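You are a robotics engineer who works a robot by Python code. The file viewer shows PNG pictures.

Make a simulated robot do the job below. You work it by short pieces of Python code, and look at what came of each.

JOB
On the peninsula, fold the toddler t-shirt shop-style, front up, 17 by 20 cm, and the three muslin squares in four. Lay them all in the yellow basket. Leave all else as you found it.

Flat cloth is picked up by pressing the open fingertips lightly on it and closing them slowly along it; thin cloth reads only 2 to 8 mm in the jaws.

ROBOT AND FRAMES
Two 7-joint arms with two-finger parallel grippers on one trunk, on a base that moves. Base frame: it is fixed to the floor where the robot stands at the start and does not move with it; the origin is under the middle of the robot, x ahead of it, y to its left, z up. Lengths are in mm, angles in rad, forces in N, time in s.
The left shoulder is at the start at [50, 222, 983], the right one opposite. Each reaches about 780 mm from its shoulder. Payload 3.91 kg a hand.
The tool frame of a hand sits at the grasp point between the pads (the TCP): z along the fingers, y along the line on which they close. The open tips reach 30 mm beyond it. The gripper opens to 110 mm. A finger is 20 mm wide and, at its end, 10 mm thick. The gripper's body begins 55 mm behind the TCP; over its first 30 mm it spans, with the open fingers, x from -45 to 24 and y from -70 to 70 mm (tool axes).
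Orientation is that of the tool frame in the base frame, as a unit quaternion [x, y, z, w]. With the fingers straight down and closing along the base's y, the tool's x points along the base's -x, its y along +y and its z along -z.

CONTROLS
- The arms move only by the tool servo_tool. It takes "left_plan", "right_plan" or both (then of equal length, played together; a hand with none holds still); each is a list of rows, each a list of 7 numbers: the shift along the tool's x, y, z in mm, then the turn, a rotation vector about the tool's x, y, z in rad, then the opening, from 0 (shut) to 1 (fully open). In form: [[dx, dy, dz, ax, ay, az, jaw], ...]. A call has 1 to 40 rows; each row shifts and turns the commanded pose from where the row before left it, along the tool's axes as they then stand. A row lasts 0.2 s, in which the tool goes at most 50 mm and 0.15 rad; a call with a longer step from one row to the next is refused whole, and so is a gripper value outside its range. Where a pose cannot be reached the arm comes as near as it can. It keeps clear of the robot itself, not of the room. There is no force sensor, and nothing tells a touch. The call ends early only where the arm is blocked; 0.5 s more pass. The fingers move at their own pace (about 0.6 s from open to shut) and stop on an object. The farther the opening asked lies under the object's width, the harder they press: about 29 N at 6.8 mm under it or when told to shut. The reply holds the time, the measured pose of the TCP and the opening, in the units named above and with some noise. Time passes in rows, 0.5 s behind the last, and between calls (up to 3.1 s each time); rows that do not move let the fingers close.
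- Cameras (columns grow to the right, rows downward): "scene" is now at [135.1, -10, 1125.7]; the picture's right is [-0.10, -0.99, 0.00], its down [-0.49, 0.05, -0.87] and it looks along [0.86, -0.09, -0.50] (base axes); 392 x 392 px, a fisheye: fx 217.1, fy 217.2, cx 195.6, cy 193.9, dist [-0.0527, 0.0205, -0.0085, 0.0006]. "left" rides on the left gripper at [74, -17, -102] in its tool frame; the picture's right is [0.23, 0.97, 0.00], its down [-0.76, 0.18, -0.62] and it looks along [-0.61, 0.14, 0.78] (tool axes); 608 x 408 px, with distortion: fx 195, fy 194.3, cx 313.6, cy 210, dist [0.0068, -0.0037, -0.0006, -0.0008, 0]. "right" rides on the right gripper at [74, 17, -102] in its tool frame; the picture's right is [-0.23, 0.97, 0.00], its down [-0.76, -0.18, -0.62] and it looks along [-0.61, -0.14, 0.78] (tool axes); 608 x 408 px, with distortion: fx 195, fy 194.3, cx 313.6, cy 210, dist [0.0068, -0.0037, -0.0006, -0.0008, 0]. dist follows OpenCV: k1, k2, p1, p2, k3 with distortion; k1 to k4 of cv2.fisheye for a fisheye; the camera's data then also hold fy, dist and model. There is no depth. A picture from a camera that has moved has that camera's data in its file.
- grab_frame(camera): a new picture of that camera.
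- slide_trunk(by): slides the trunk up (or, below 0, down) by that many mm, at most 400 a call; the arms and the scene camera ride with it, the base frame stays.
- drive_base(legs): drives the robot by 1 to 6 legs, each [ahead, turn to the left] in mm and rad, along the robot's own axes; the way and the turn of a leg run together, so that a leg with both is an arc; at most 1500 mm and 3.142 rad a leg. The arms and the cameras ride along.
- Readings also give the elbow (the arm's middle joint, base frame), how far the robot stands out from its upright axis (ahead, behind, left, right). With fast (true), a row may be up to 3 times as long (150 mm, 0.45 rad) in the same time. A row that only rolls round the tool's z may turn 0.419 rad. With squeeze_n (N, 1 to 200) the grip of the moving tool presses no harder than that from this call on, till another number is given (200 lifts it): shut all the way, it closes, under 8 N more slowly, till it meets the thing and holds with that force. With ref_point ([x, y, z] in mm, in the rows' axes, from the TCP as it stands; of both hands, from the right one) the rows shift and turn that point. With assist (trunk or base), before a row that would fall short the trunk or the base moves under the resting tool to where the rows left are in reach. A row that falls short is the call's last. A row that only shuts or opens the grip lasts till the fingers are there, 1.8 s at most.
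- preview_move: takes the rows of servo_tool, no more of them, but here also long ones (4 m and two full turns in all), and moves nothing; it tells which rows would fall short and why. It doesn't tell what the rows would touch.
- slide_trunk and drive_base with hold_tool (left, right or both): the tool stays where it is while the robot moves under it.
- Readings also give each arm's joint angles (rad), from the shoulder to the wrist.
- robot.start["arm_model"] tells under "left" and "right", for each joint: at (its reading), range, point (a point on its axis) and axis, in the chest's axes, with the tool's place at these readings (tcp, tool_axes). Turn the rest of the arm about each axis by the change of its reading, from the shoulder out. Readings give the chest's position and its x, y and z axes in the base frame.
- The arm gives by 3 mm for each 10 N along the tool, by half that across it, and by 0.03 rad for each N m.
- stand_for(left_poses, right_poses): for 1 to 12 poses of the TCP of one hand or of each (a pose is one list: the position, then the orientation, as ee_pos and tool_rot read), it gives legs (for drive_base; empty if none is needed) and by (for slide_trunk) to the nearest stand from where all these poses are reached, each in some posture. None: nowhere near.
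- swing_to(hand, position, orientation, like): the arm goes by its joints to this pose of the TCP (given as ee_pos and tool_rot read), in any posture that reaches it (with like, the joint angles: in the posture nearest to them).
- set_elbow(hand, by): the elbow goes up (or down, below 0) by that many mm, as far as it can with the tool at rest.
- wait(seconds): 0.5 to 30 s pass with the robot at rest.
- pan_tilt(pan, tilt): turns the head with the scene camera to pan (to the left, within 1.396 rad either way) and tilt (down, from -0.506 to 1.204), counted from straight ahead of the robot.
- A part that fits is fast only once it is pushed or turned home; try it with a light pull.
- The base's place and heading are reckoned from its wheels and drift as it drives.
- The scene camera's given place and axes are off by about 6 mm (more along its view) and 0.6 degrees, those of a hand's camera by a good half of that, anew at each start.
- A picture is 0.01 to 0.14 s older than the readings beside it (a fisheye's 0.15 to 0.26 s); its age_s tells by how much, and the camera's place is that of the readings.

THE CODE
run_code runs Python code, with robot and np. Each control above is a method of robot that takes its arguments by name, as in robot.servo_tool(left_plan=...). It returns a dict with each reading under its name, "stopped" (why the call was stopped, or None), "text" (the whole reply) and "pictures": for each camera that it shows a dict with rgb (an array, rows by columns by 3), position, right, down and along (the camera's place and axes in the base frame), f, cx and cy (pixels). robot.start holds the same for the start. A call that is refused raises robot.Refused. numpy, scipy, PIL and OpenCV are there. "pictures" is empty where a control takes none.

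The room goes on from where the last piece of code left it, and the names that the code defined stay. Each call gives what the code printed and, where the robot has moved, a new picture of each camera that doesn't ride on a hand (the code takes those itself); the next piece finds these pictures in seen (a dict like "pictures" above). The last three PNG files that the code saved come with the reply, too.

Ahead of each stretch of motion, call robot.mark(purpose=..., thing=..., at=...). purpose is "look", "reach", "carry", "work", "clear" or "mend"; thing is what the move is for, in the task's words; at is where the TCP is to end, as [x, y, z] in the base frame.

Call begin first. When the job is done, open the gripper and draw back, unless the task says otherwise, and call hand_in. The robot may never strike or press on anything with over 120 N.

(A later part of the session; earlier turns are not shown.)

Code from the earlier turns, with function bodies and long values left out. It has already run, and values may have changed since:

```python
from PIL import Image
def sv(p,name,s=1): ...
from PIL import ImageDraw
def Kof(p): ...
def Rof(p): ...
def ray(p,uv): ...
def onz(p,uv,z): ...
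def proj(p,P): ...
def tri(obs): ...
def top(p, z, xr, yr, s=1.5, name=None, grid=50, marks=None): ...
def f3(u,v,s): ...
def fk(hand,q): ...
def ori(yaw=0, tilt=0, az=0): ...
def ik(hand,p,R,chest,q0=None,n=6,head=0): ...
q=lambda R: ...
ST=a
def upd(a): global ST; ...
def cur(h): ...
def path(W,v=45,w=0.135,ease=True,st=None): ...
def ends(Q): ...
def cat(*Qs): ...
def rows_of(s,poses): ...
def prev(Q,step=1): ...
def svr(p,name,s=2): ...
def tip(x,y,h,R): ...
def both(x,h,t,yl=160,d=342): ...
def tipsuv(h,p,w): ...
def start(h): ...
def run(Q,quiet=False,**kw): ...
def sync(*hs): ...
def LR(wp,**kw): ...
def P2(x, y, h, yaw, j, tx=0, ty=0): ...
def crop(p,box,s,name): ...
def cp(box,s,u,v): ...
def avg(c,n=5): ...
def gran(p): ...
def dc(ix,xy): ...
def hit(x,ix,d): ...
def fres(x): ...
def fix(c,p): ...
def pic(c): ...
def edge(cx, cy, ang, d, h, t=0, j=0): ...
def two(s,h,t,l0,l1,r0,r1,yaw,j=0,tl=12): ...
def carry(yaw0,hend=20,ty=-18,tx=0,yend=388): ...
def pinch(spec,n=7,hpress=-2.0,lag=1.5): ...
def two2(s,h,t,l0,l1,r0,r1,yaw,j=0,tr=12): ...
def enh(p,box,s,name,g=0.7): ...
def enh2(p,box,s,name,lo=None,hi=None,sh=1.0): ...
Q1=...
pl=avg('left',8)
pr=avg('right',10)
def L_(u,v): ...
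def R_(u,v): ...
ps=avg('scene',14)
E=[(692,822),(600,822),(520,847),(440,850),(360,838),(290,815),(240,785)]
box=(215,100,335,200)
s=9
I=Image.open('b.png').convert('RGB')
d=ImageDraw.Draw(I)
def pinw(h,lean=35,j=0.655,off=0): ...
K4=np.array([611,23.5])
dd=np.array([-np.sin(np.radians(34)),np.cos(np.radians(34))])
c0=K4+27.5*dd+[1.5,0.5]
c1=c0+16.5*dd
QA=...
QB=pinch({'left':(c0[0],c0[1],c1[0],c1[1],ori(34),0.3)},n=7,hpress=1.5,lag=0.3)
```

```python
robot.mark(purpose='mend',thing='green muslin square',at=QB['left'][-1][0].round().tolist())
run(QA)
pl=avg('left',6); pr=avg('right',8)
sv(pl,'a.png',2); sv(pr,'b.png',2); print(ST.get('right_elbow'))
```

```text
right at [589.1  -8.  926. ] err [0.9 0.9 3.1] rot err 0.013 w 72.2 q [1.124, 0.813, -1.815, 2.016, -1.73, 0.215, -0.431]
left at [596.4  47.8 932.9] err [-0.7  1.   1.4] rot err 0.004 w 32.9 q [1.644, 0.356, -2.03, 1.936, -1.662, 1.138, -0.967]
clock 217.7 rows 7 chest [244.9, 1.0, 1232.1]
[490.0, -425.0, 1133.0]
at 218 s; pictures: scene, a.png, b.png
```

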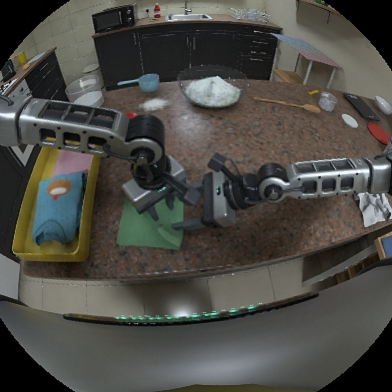

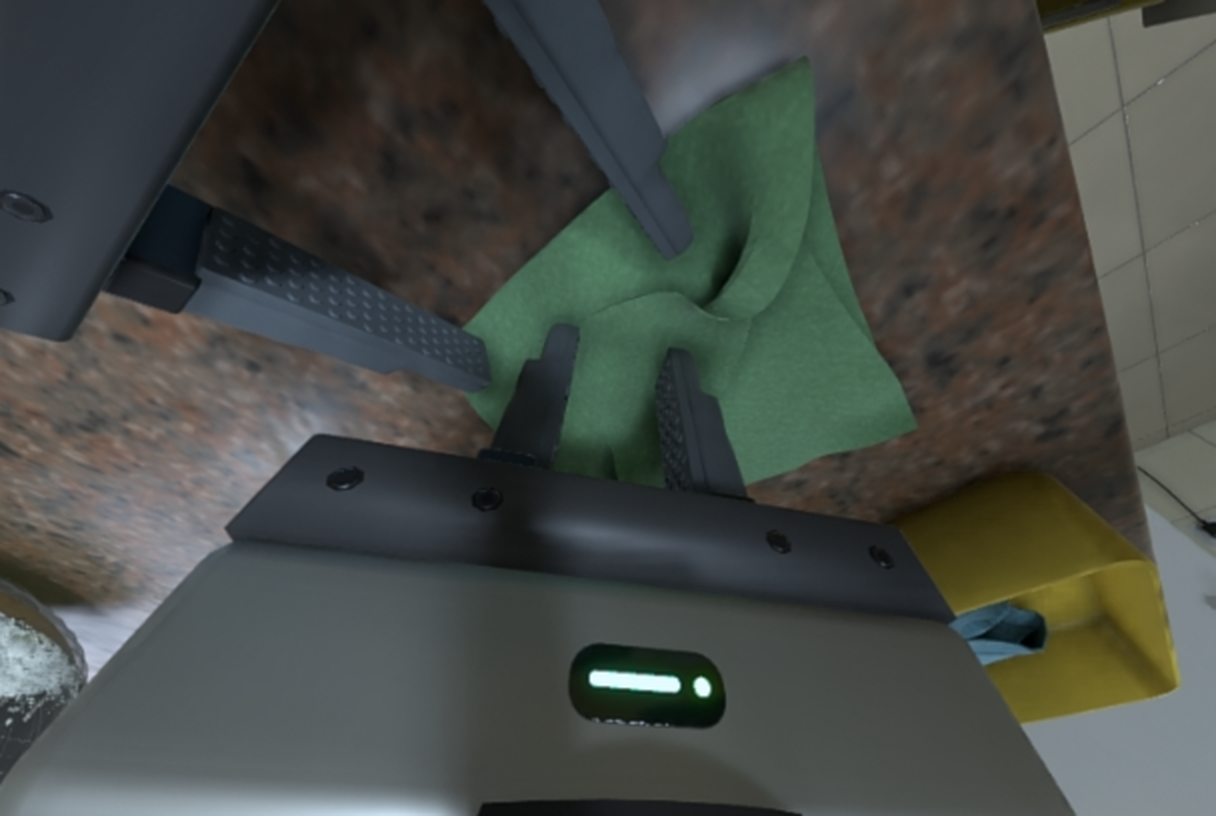

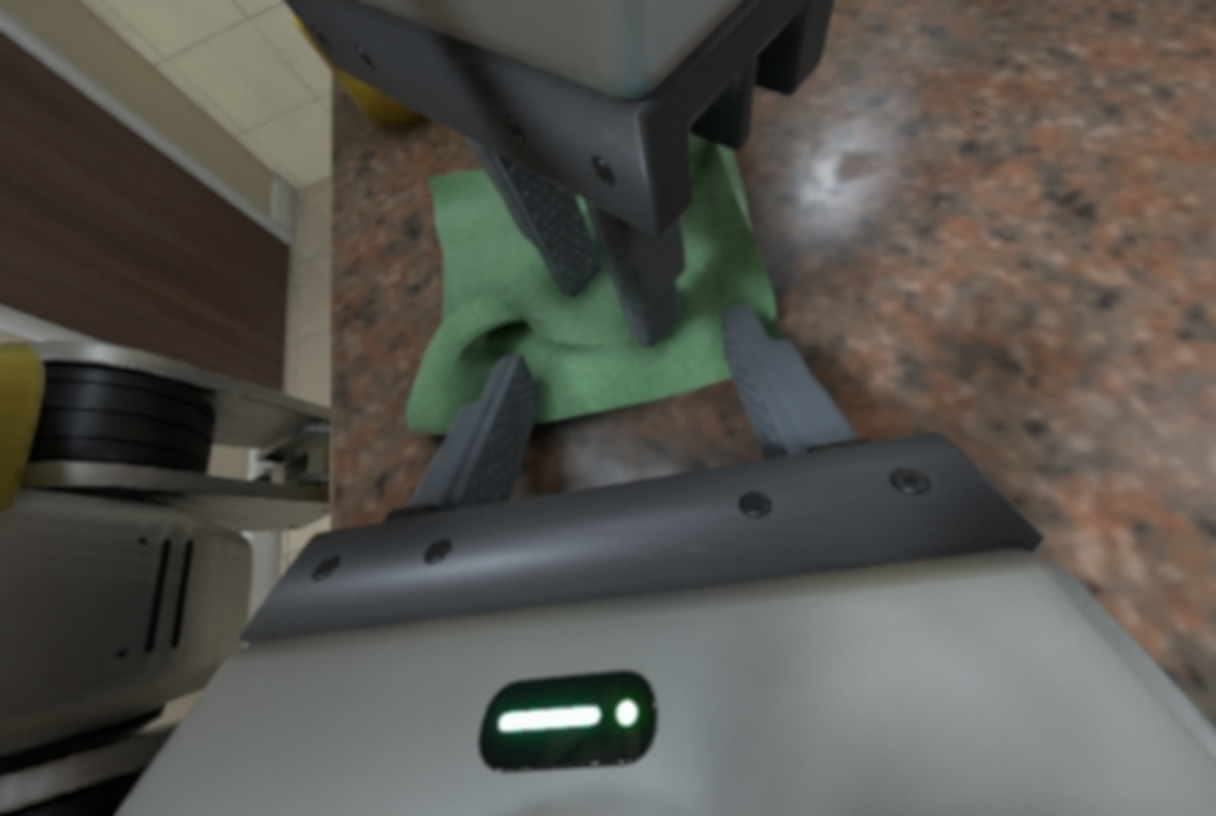

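```python
QB=pinch({'left':(c0[0],c0[1],c1[0],c1[1],ori(34),0.3)},n=7,hpress=1.2,lag=0.3)
QC=path({'left':[P2(c1[0]-3,c1[1]+4,16,34,0)]},v=8,ease=False,st=ends(QB))
run(cat(QB,QC))
pl=avg('left',6); pr=avg('right',8)
enh(pl,(190,20,470,250),4,'a.png',1.0); enh(pr,(190,50,400,230),5,'b.png',1.0)
```

```text
left at [583.2  66.7 946. ] err [-1.7  2.2  0. ] rot err 0.003 w 1.9 q [1.681, 0.431, -2.032, 2.039, -1.669, 1.152, -0.944]
clock 220.4 rows 11 chest [245.1, 1.1, 1232.0]
at 221 s; pictures: scene, a.png, b.png
```

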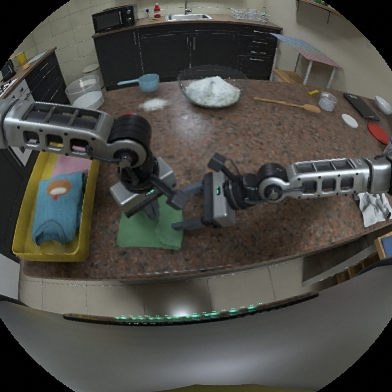

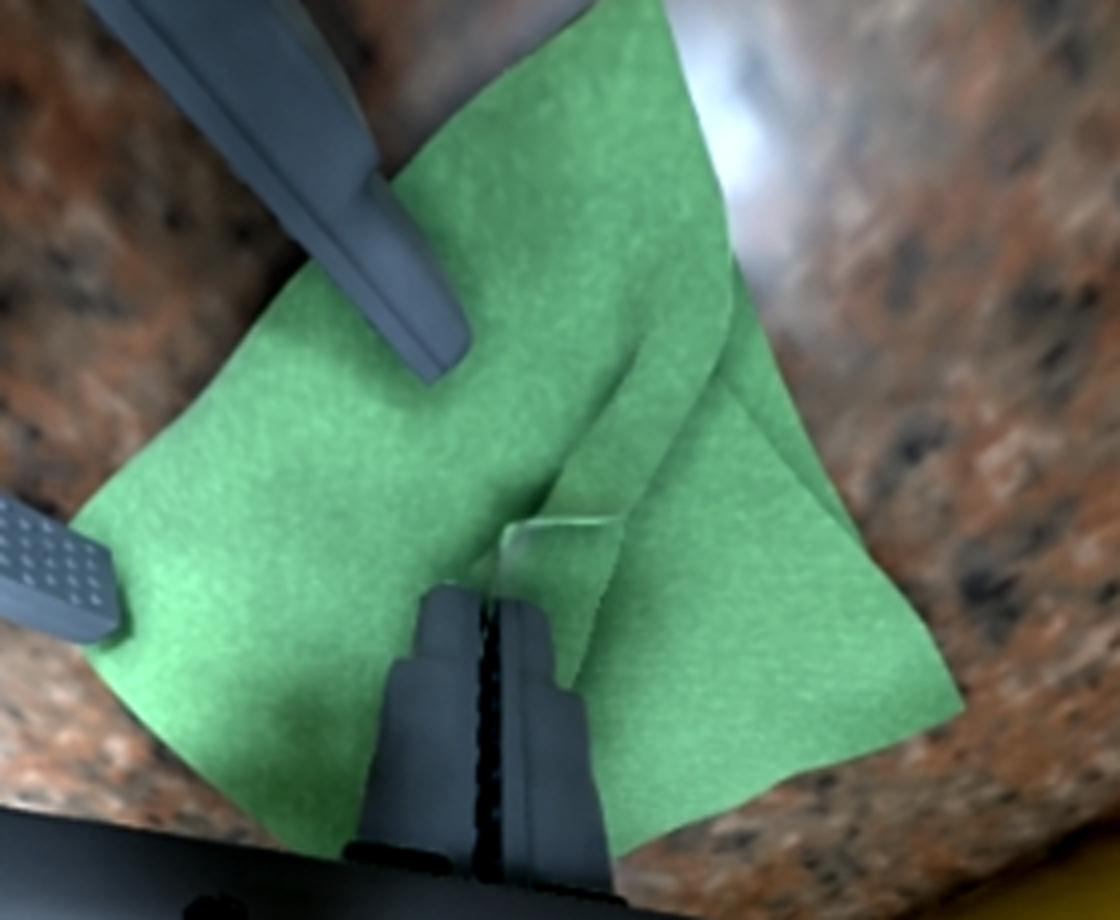

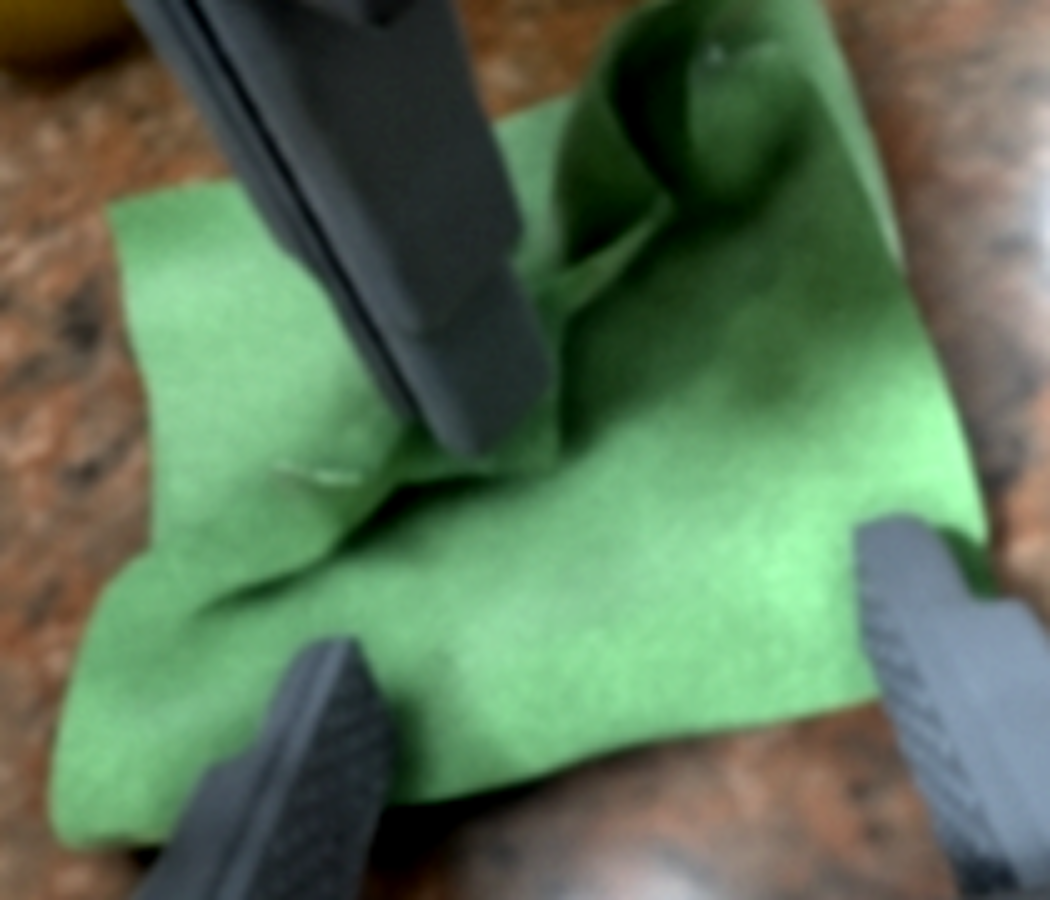

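```python
Q1=path({'left':[P2(575,79,28,34,0),P2(563,96,27,35,0),P2(551,113,13,35,0)]},v=12)
robot.mark(purpose='mend',thing='green muslin square',at=Q1['left'][-1][0].round().tolist())
run(Q1)
pl=avg('left',6); pr=avg('right',8)
enh(pl,(190,20,470,250),4,'a.png',1.0); enh(pr,(190,40,400,230),5,'b.png',1.0)
top(pr,908,(480,700),(-20,190),5,'c.png',50)
```

```text
left at [550.1 114.7 943.1] err [-0.9  1.7  0.1] rot err 0.009 w 1.9 q [1.707, 0.597, -2.114, 2.227, -1.77, 1.129, -0.894]
clock 222.6 rows 7 chest [245.2, 1.0, 1233.8]
at 223 s; pictures: scene, a.png, b.png, c.png
```

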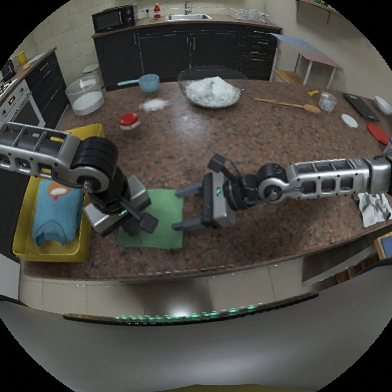

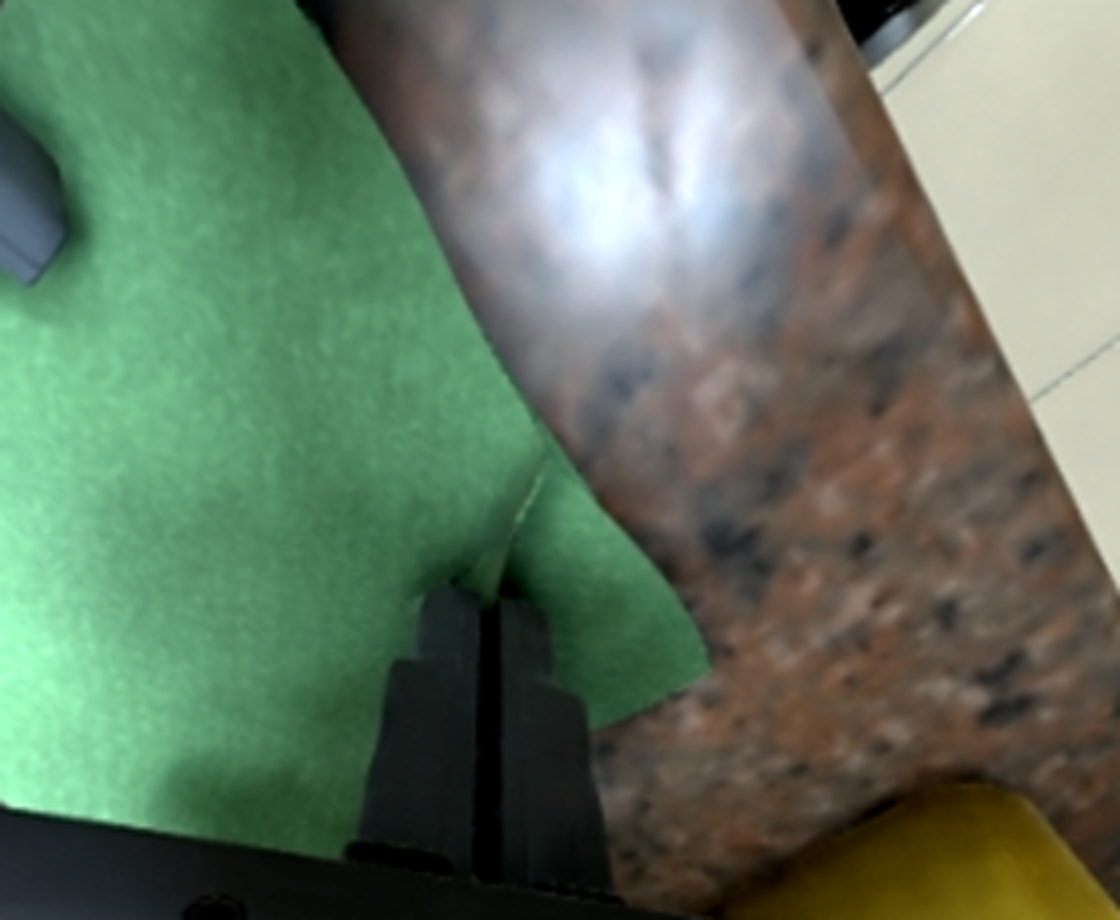

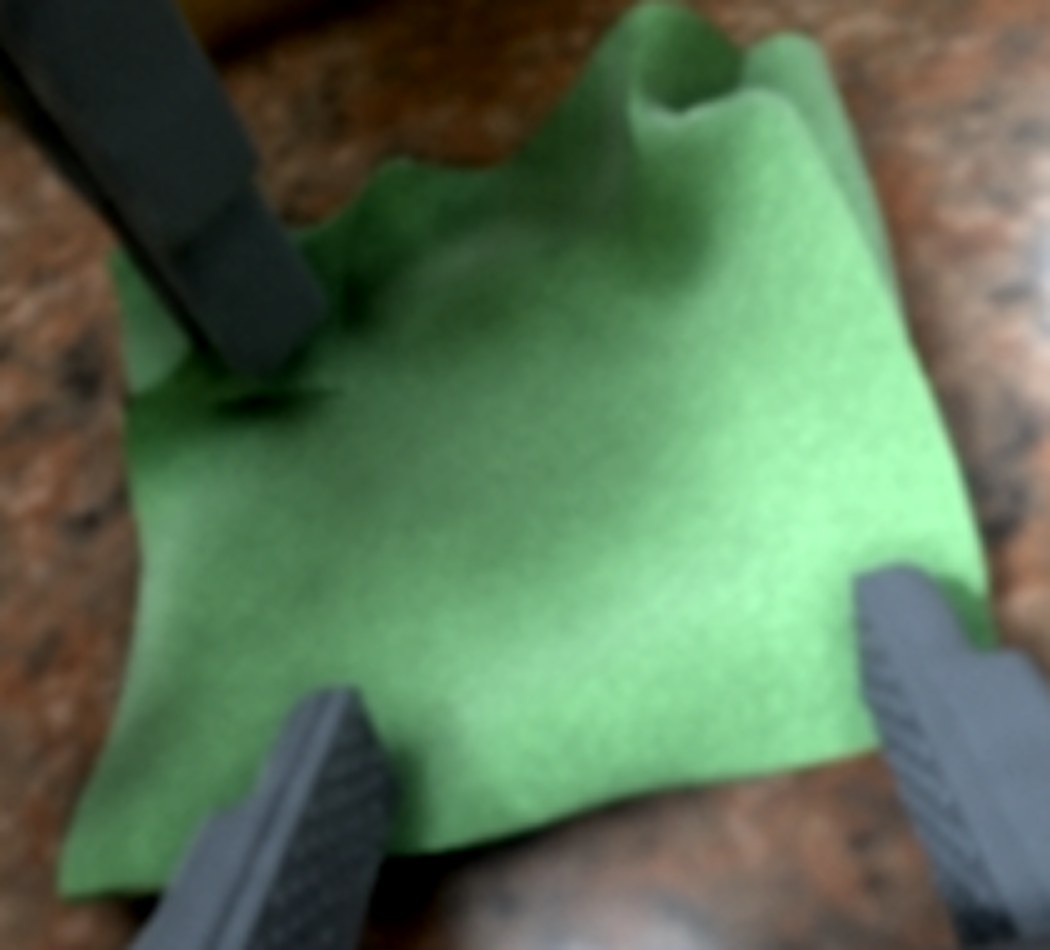

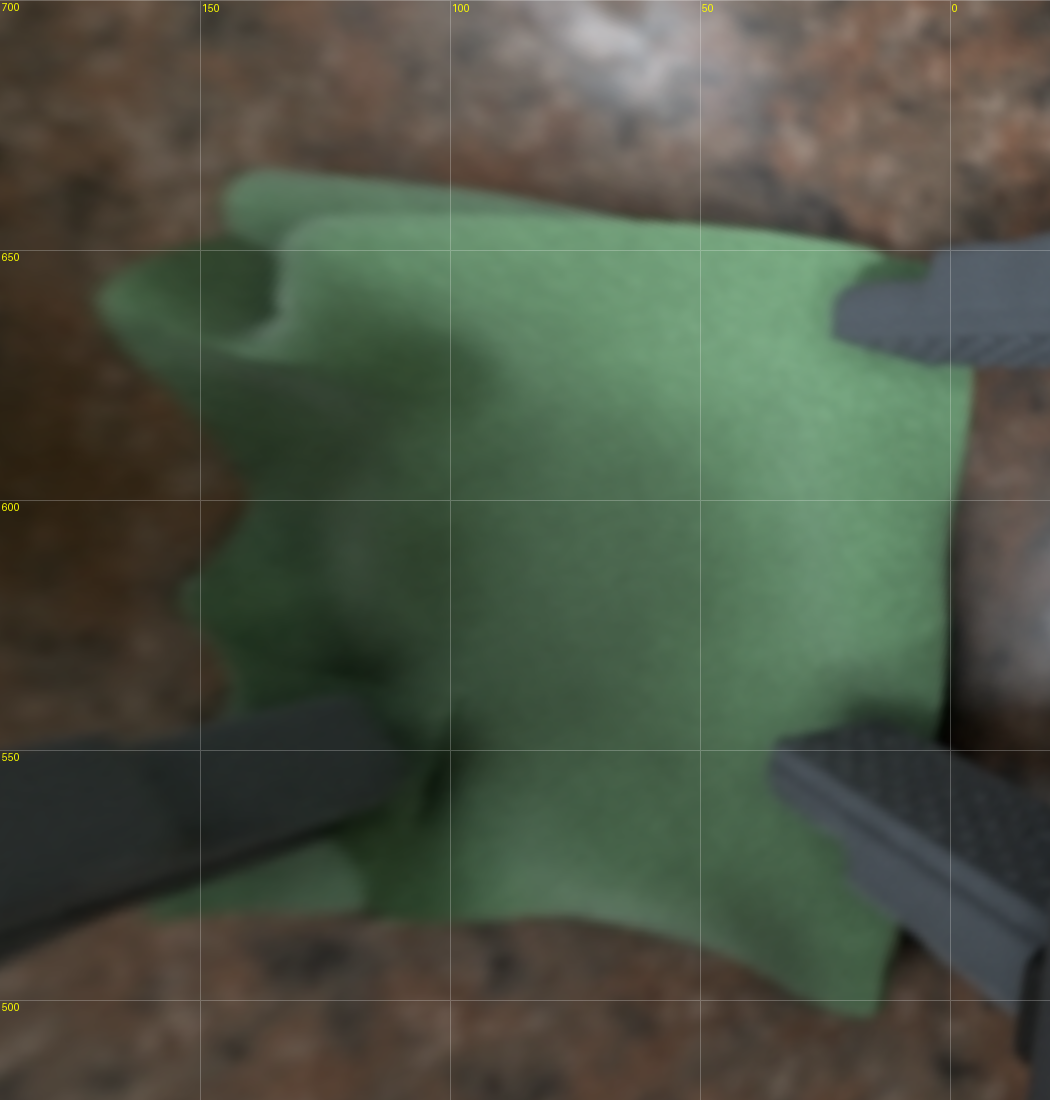

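```python
Q1=path({'left':[P2(547,116,11,35,0.0),P2(541,124,10.5,35,0.17),P2(530,139,10,35,0.17),P2(516,159,11,35,0.17),P2(522,165,32,32,0.2),P2(560,160,62,24,0.3)]},v=[8,4,11,13,20,35],ease=False)
robot.mark(purpose='clear',thing='green muslin square',at=Q1['left'][-1][0].round().tolist())
print(len(Q1['left']),prev(Q1)['text'][:100])
run(Q1)
pl=avg('left',6); pr=avg('right',8); ps=avg('scene',4)
top(pl,908,(480,700),(-20,190),5,'a.png',50); enh(pr,(190,30,400,230),5,'b.png',1.0)
top(pr,908,(480,700),(-20,190),5,'c.png',50)
```

```text
preview 10 rows, step 1 : every row is in reach
10 every row is in reach
left at [559.6 161.6 992.8] err [-0.4  1.6  0.8] rot err 0.006 w 32.6 q [1.887, 0.799, -2.126, 2.299, -1.616, 1.18, -1.278]
clock 225.1 rows 10 chest [245.2, 1.0, 1234.0]
at 225 s; pictures: scene, a.png, b.png, c.png
```

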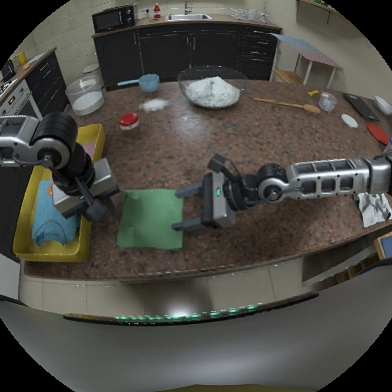

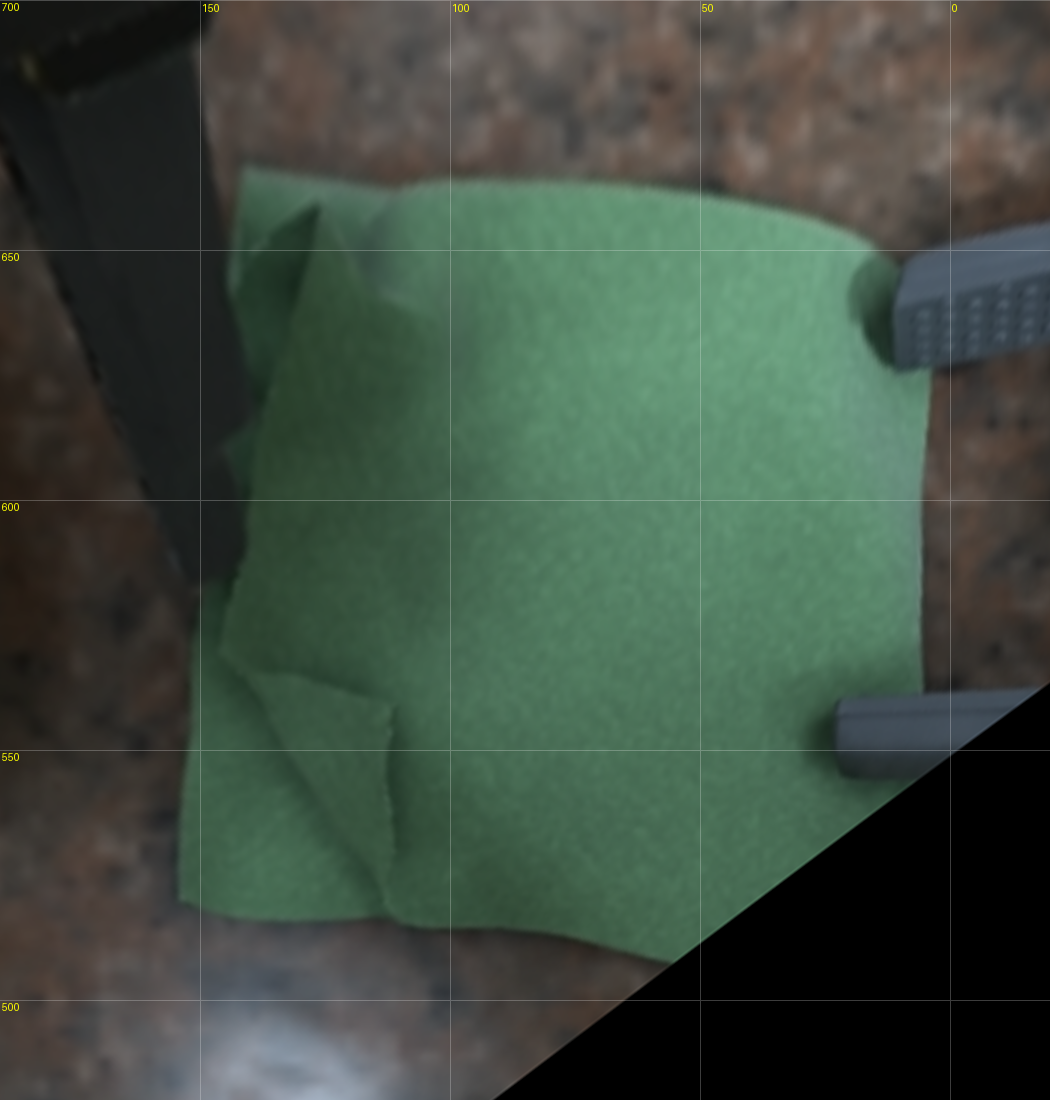

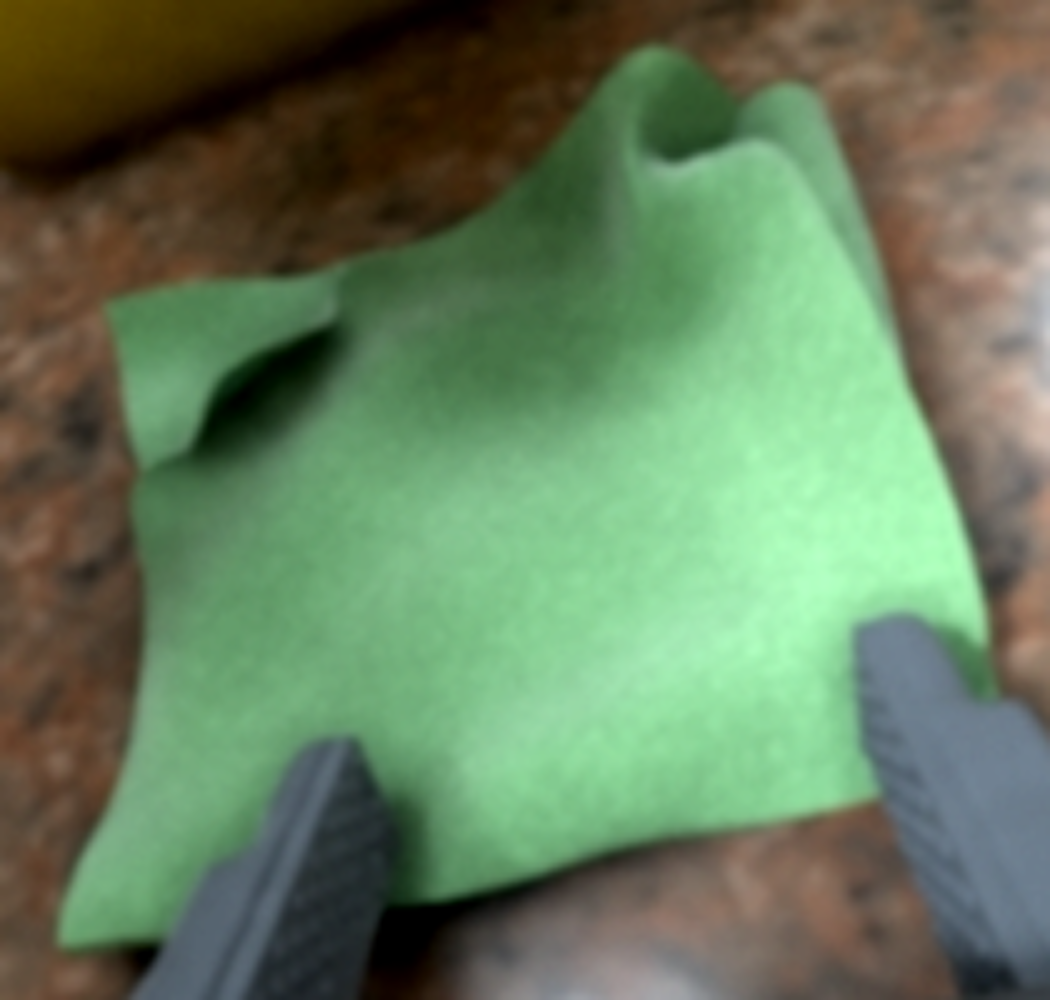

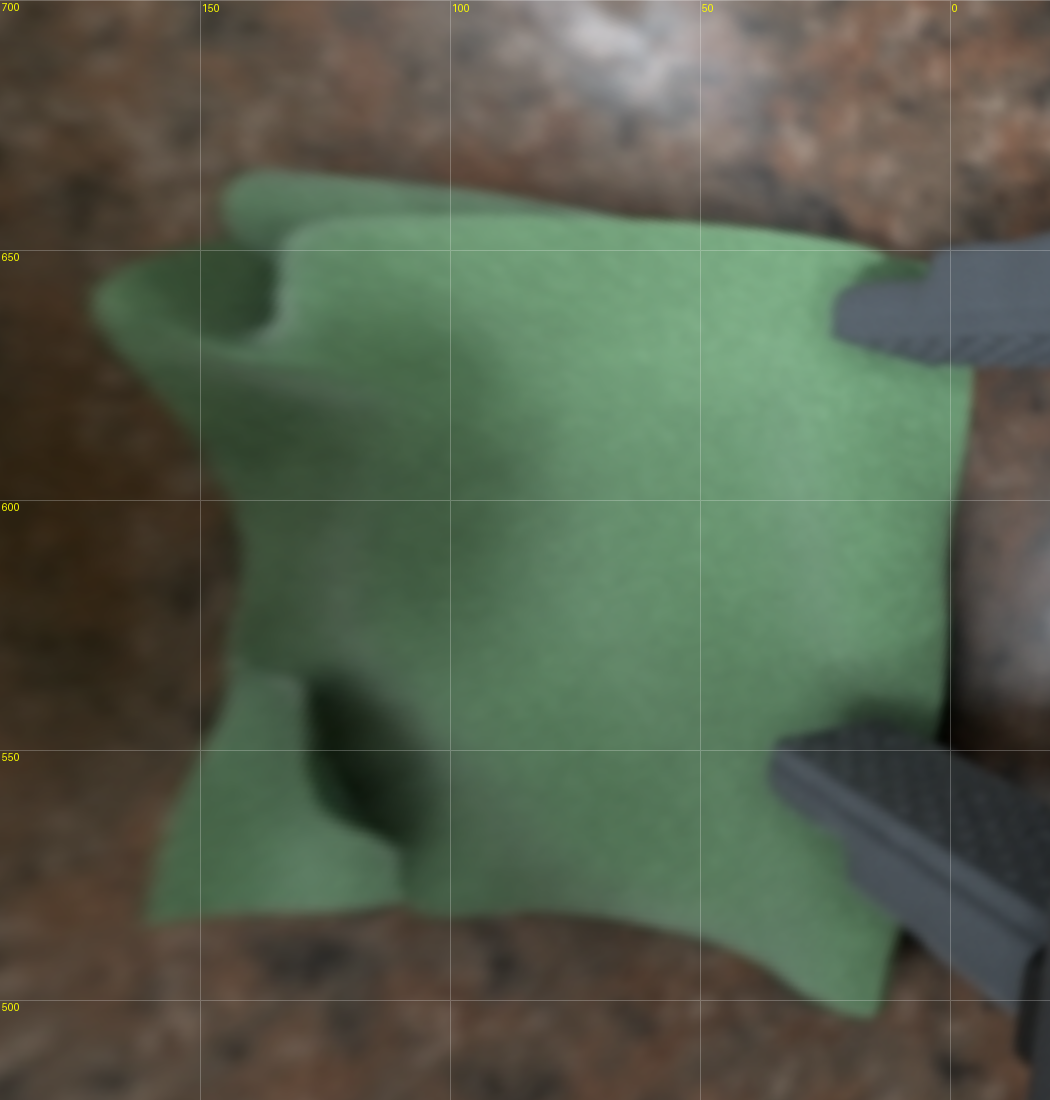

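```python
pl=avg('left',12); ps=avg('scene',12); pr=avg('right',12)
enh(pl,(160,70,360,260),6,'a.png',1.0); enh2(ps,(112,180,192,256),13,'b.png'); enh2(pr,(280,30,380,110),11,'c.png',sh=1.5)
print(pl['position'],pr['position'])
```

```text
[ 495.75229871  119.88807389 1099.25644633] [ 599.86362176  -59.53493034 1039.202941  ]
at 225 s; pictures: a.png, b.png, c.png
```

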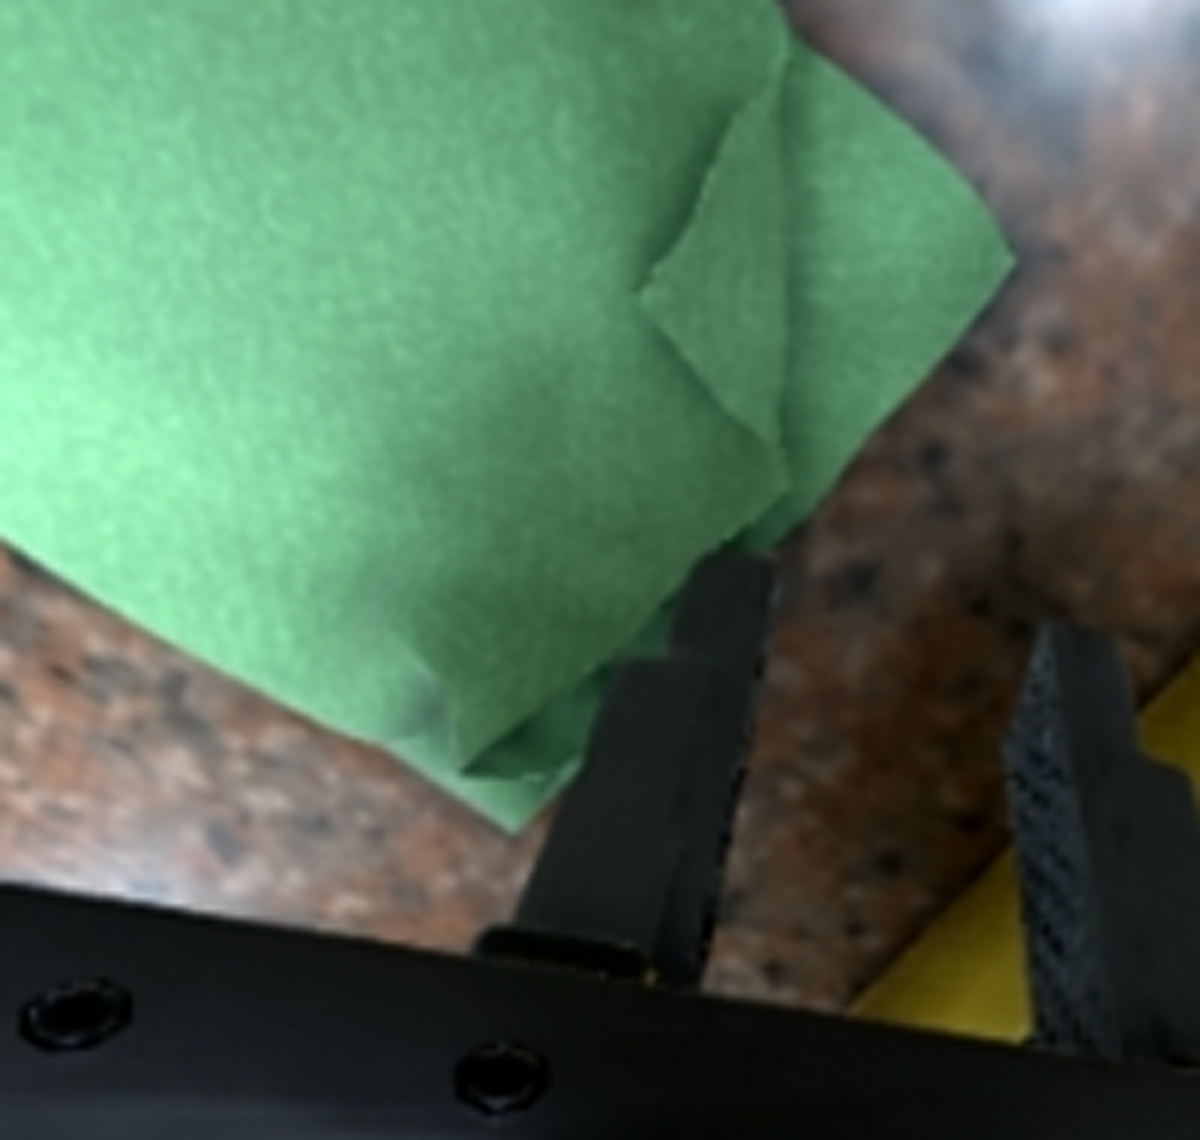

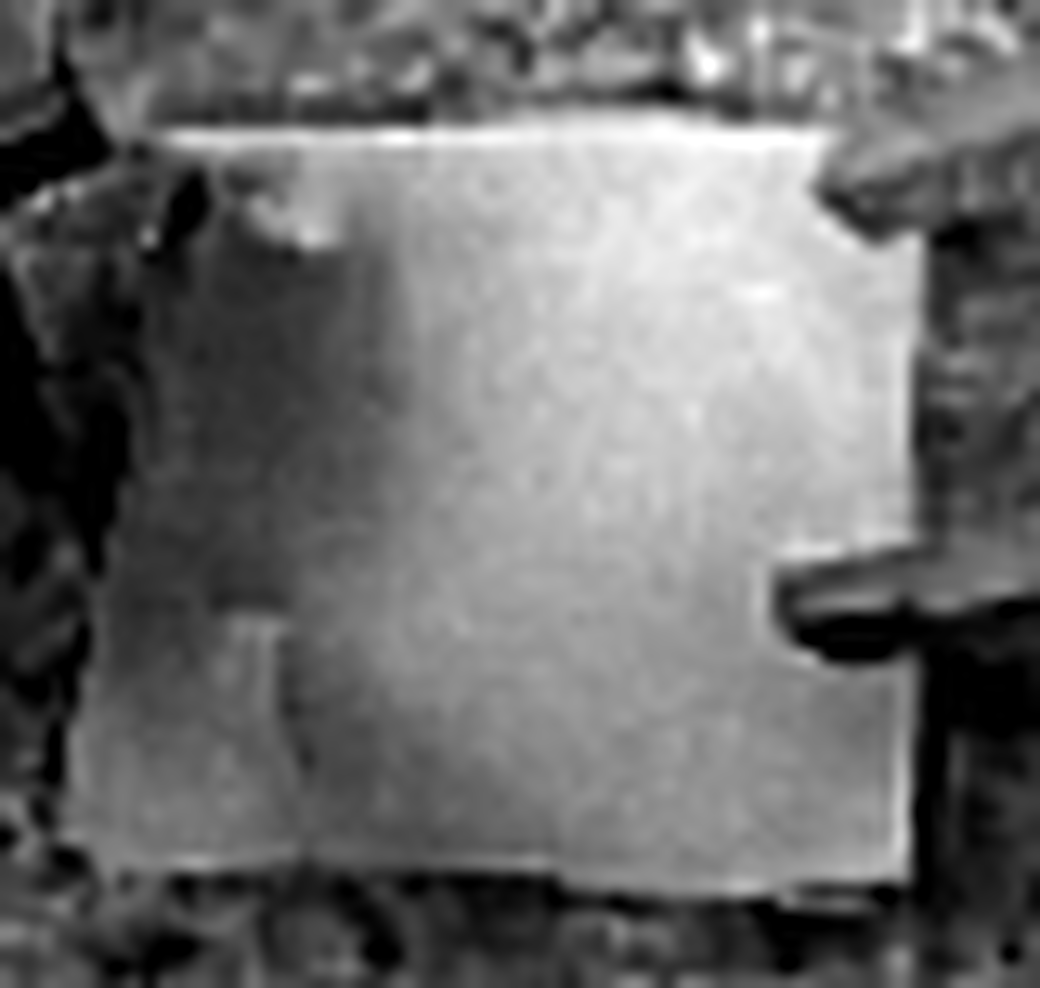

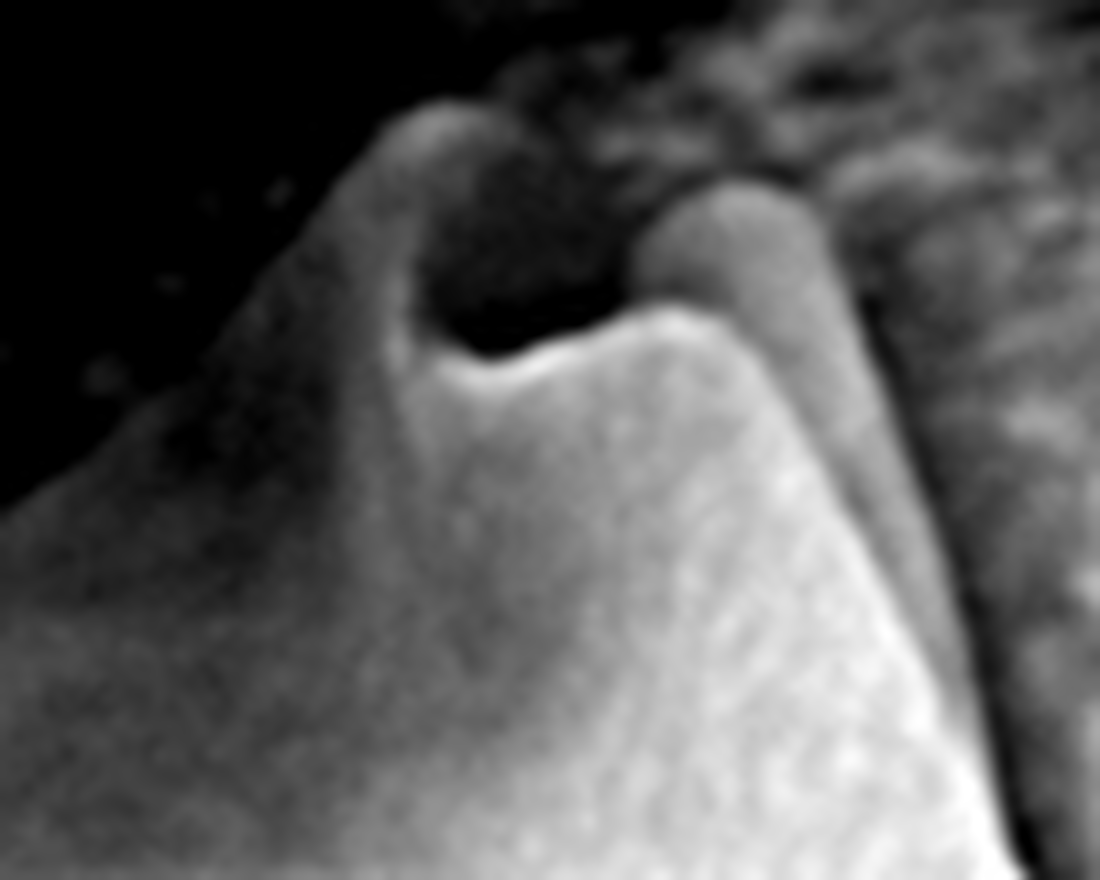

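```python
M=np.array([545.,127.]); d_=np.array([-0.52,0.855])
def W_(s,h,j=0): p=M+s*d_; return P2(p[0],p[1],h,31,j)
Q1=path({'left':[P2(566,112,48,29,0.08),W_(-39,26),W_(-38,9),W_(-27,9),W_(-13,16),W_(-1,11),W_(5,1.5),W_(20,0.8),W_(27,9),P2(548,132,42,26,0.15)]},v=[36,26,13,10,11,11,8,10,11,30],ease=True)
robot.mark(purpose='mend',thing='green muslin square',at=W_(20,0.8)[0].round().tolist())
print(len(Q1['left']),prev(Q1)['text'][:100])
run(Q1)
pl=avg('left',6); pr=avg('right',8)
top(pl,906,(480,700),(-20,190),5,'a.png',50); enh(pr,(190,30,400,230),5,'b.png',1.0)
print(robot.start['arm_model']['left'])
```

```text
preview 14 rows, step 1 : every row is in reach
14 every row is in reach
left at [547.3 133.5 972.5] err [-0.7  1.5  0.5] rot err 0.006 w 17.0 q [1.84, 0.665, -2.145, 2.295, -1.677, 1.127, -1.098]
clock 228.7 rows 14 chest [245.2, 1.1, 1233.3]
{'at': [2.36614, 0.41085, -1.5982, 1.31249, -0.89954, 2.01149, -2.09282], 'range': [[-1.15192, 2.96706], [-0.40143, 2.56563], [-2.56563, 2.56563], [0.03491, 2.51327], [-2.86234, 2.86234], [-2.00713, 2.00713], [-3.00197, 3.00197]], 'point': [[50.0, 157.8, 0.0], [50.0, 222.2, 0.0], [107.3, 257.9, 58.4], [247.0, 322.8, 200.1], [299.6, 262.9, 250.5], [388.4, 109.4, 333.6], [388.4, 109.6, 278.6]], 'axis': [[0.0, -1.0, 0.0], [-0.714, 0.0, 0.7001], [-0.6418, -0.3994, -0.6546], [0.7061, 0.0251, -0.7076], [-0.4531, 0.784, -0.4244], [0.8652, 0.5013, 0.0023], [-0.0008, -0.0033, 1.0]], 'slides': [False, False, False, False, False, False, False], 'tcp': [388.5, 110.0, 143.6], 'tool_axes': [[-1.0, -0.0032, -0.0008], [-0.0032, 1.0, 0.0033], [0.0008, 0.0033, -1.0]]}
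at 229 s; pictures: scene, a.png, b.png
```

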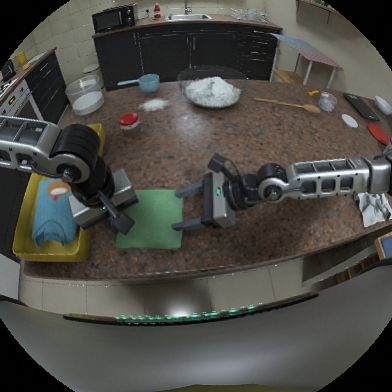

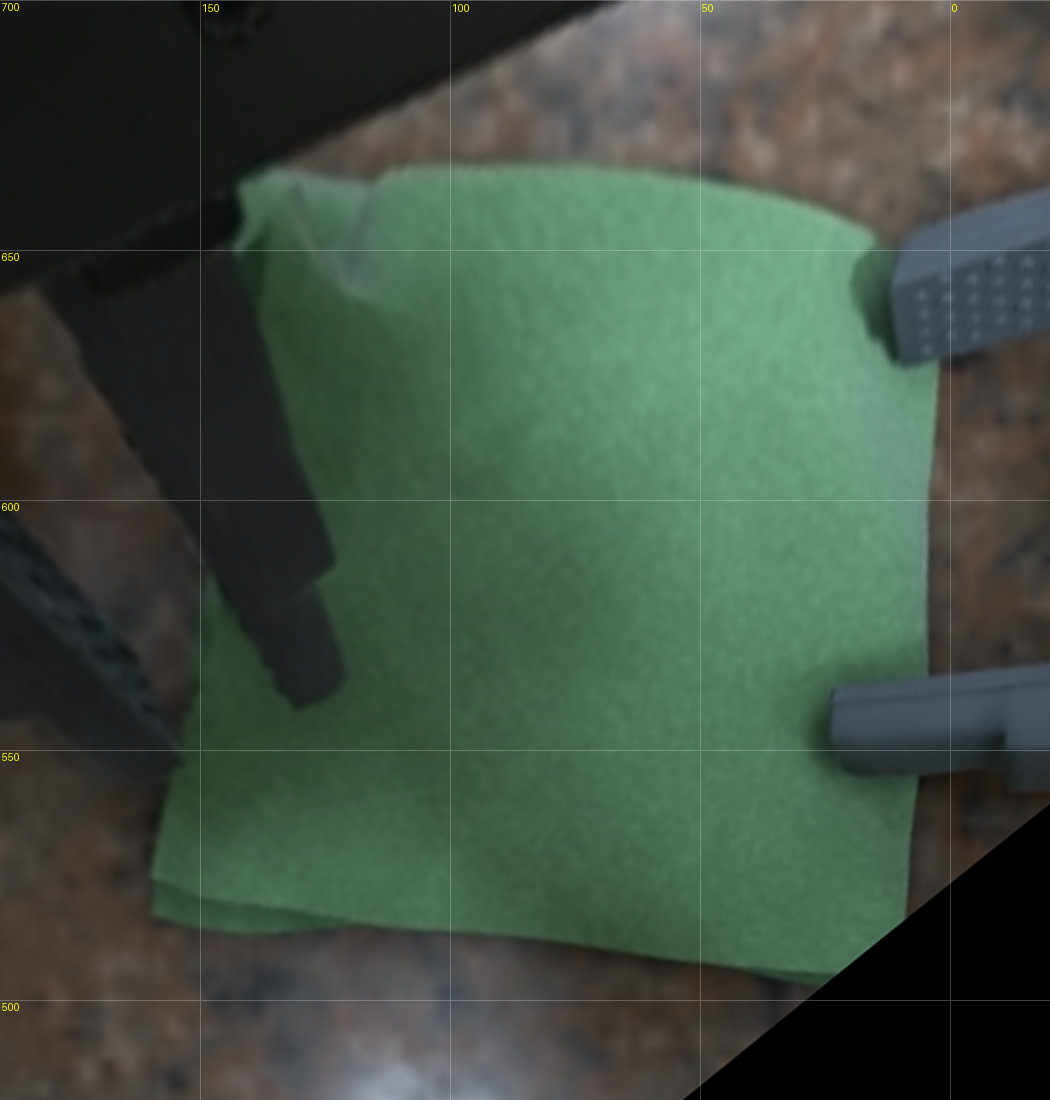

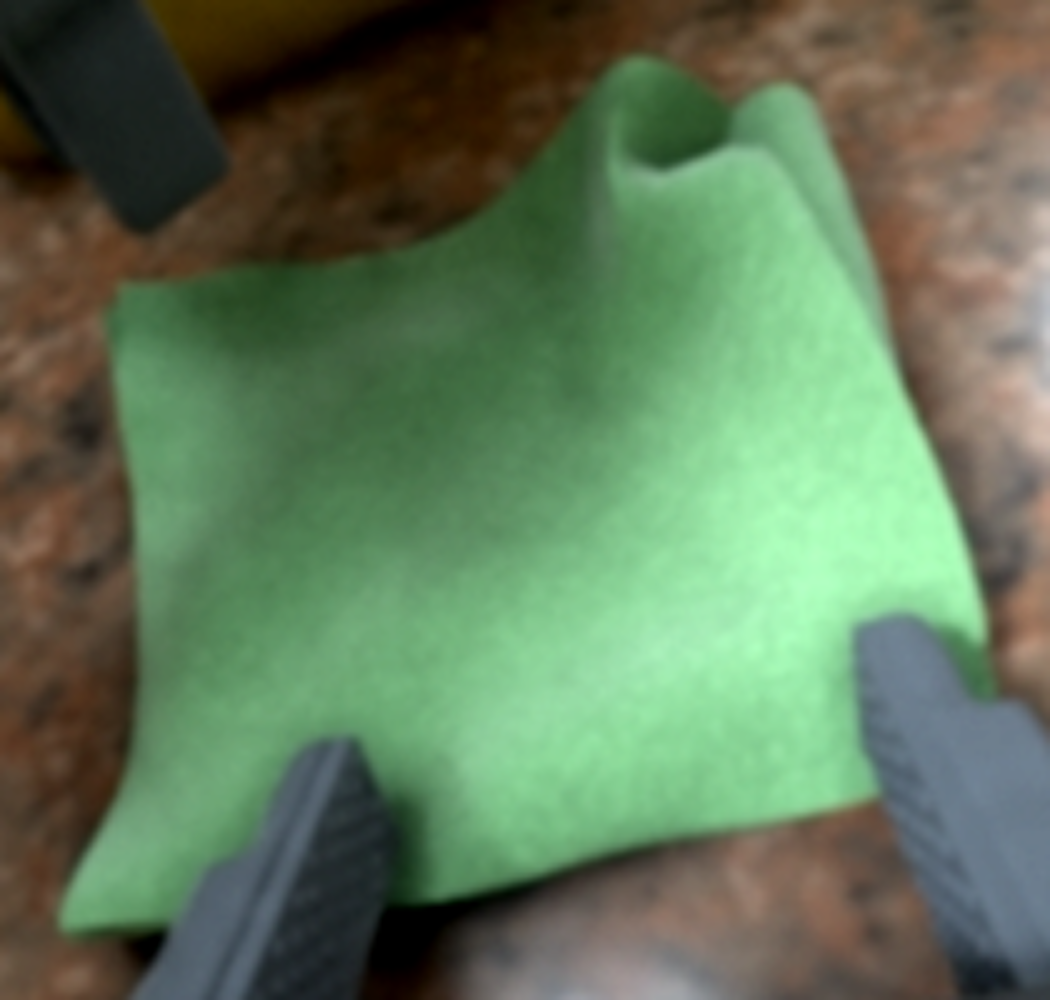

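```python
Ra=ori(-100,54,82); Rb=ori(-125,32,82); Rc=ori(-160,8,82)
Q1=path({'right':[(tip(590,8,22,Ra),Ra,0.65),(tip(595,-110,85,Rb),Rb,0.55),(tip(600,-270,135,Rc),Rc,0.45),P2(600,-370,140,-178,0.4)],
         'left':[P2(550,127,45,24,0.18),P2(566,85,55,12,0.28),P2(580,30,52,0,0.38),P2(583,14,46,-4,0.4)]},v=[18,45,45,45])
robot.mark(purpose='reach',thing='green muslin square',at=P2(583,14,-1,-4,0.4)[0].round().tolist())
print(len(Q1['left']),prev(Q1)['text'][:400])
```

```text
preview 15 rows, step 1 : every row is in reach
15 every row is in reach
at 229 s; pictures: scene
```

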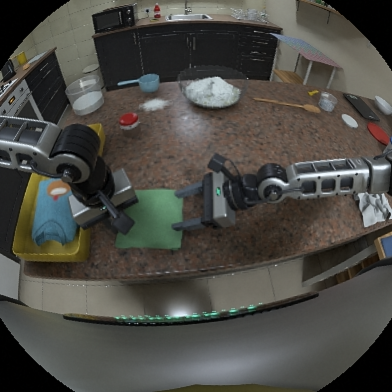

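```python
run(Q1)
pl=avg('left',6); pr=avg('right',8); ps=avg('scene',6)
top(pl,910,(480,700),(-30,190),4.5,'a.png',50); sv(pr,'b.png',2); top(ps,910,(450,950),(-50,480),2,'c.png',50)
```

```text
right at [ 600.4 -370.4 1069.2] err [ 0.4 -0.4 -0.8] rot err 0.004 w 44.0 q [1.642, 1.447, -1.55, 2.039, -1.52, 1.648, 0.56]
left at [582.2  15.5 976. ] err [-0.8  1.5  0. ] rot err 0.007 w 44.0 q [1.772, 0.257, -1.995, 1.957, -1.518, 1.154, -1.564]
clock 232.3 rows 15 chest [245.5, 1.1, 1231.3]
at 232 s; pictures: scene, a.png, b.png, c.png
```

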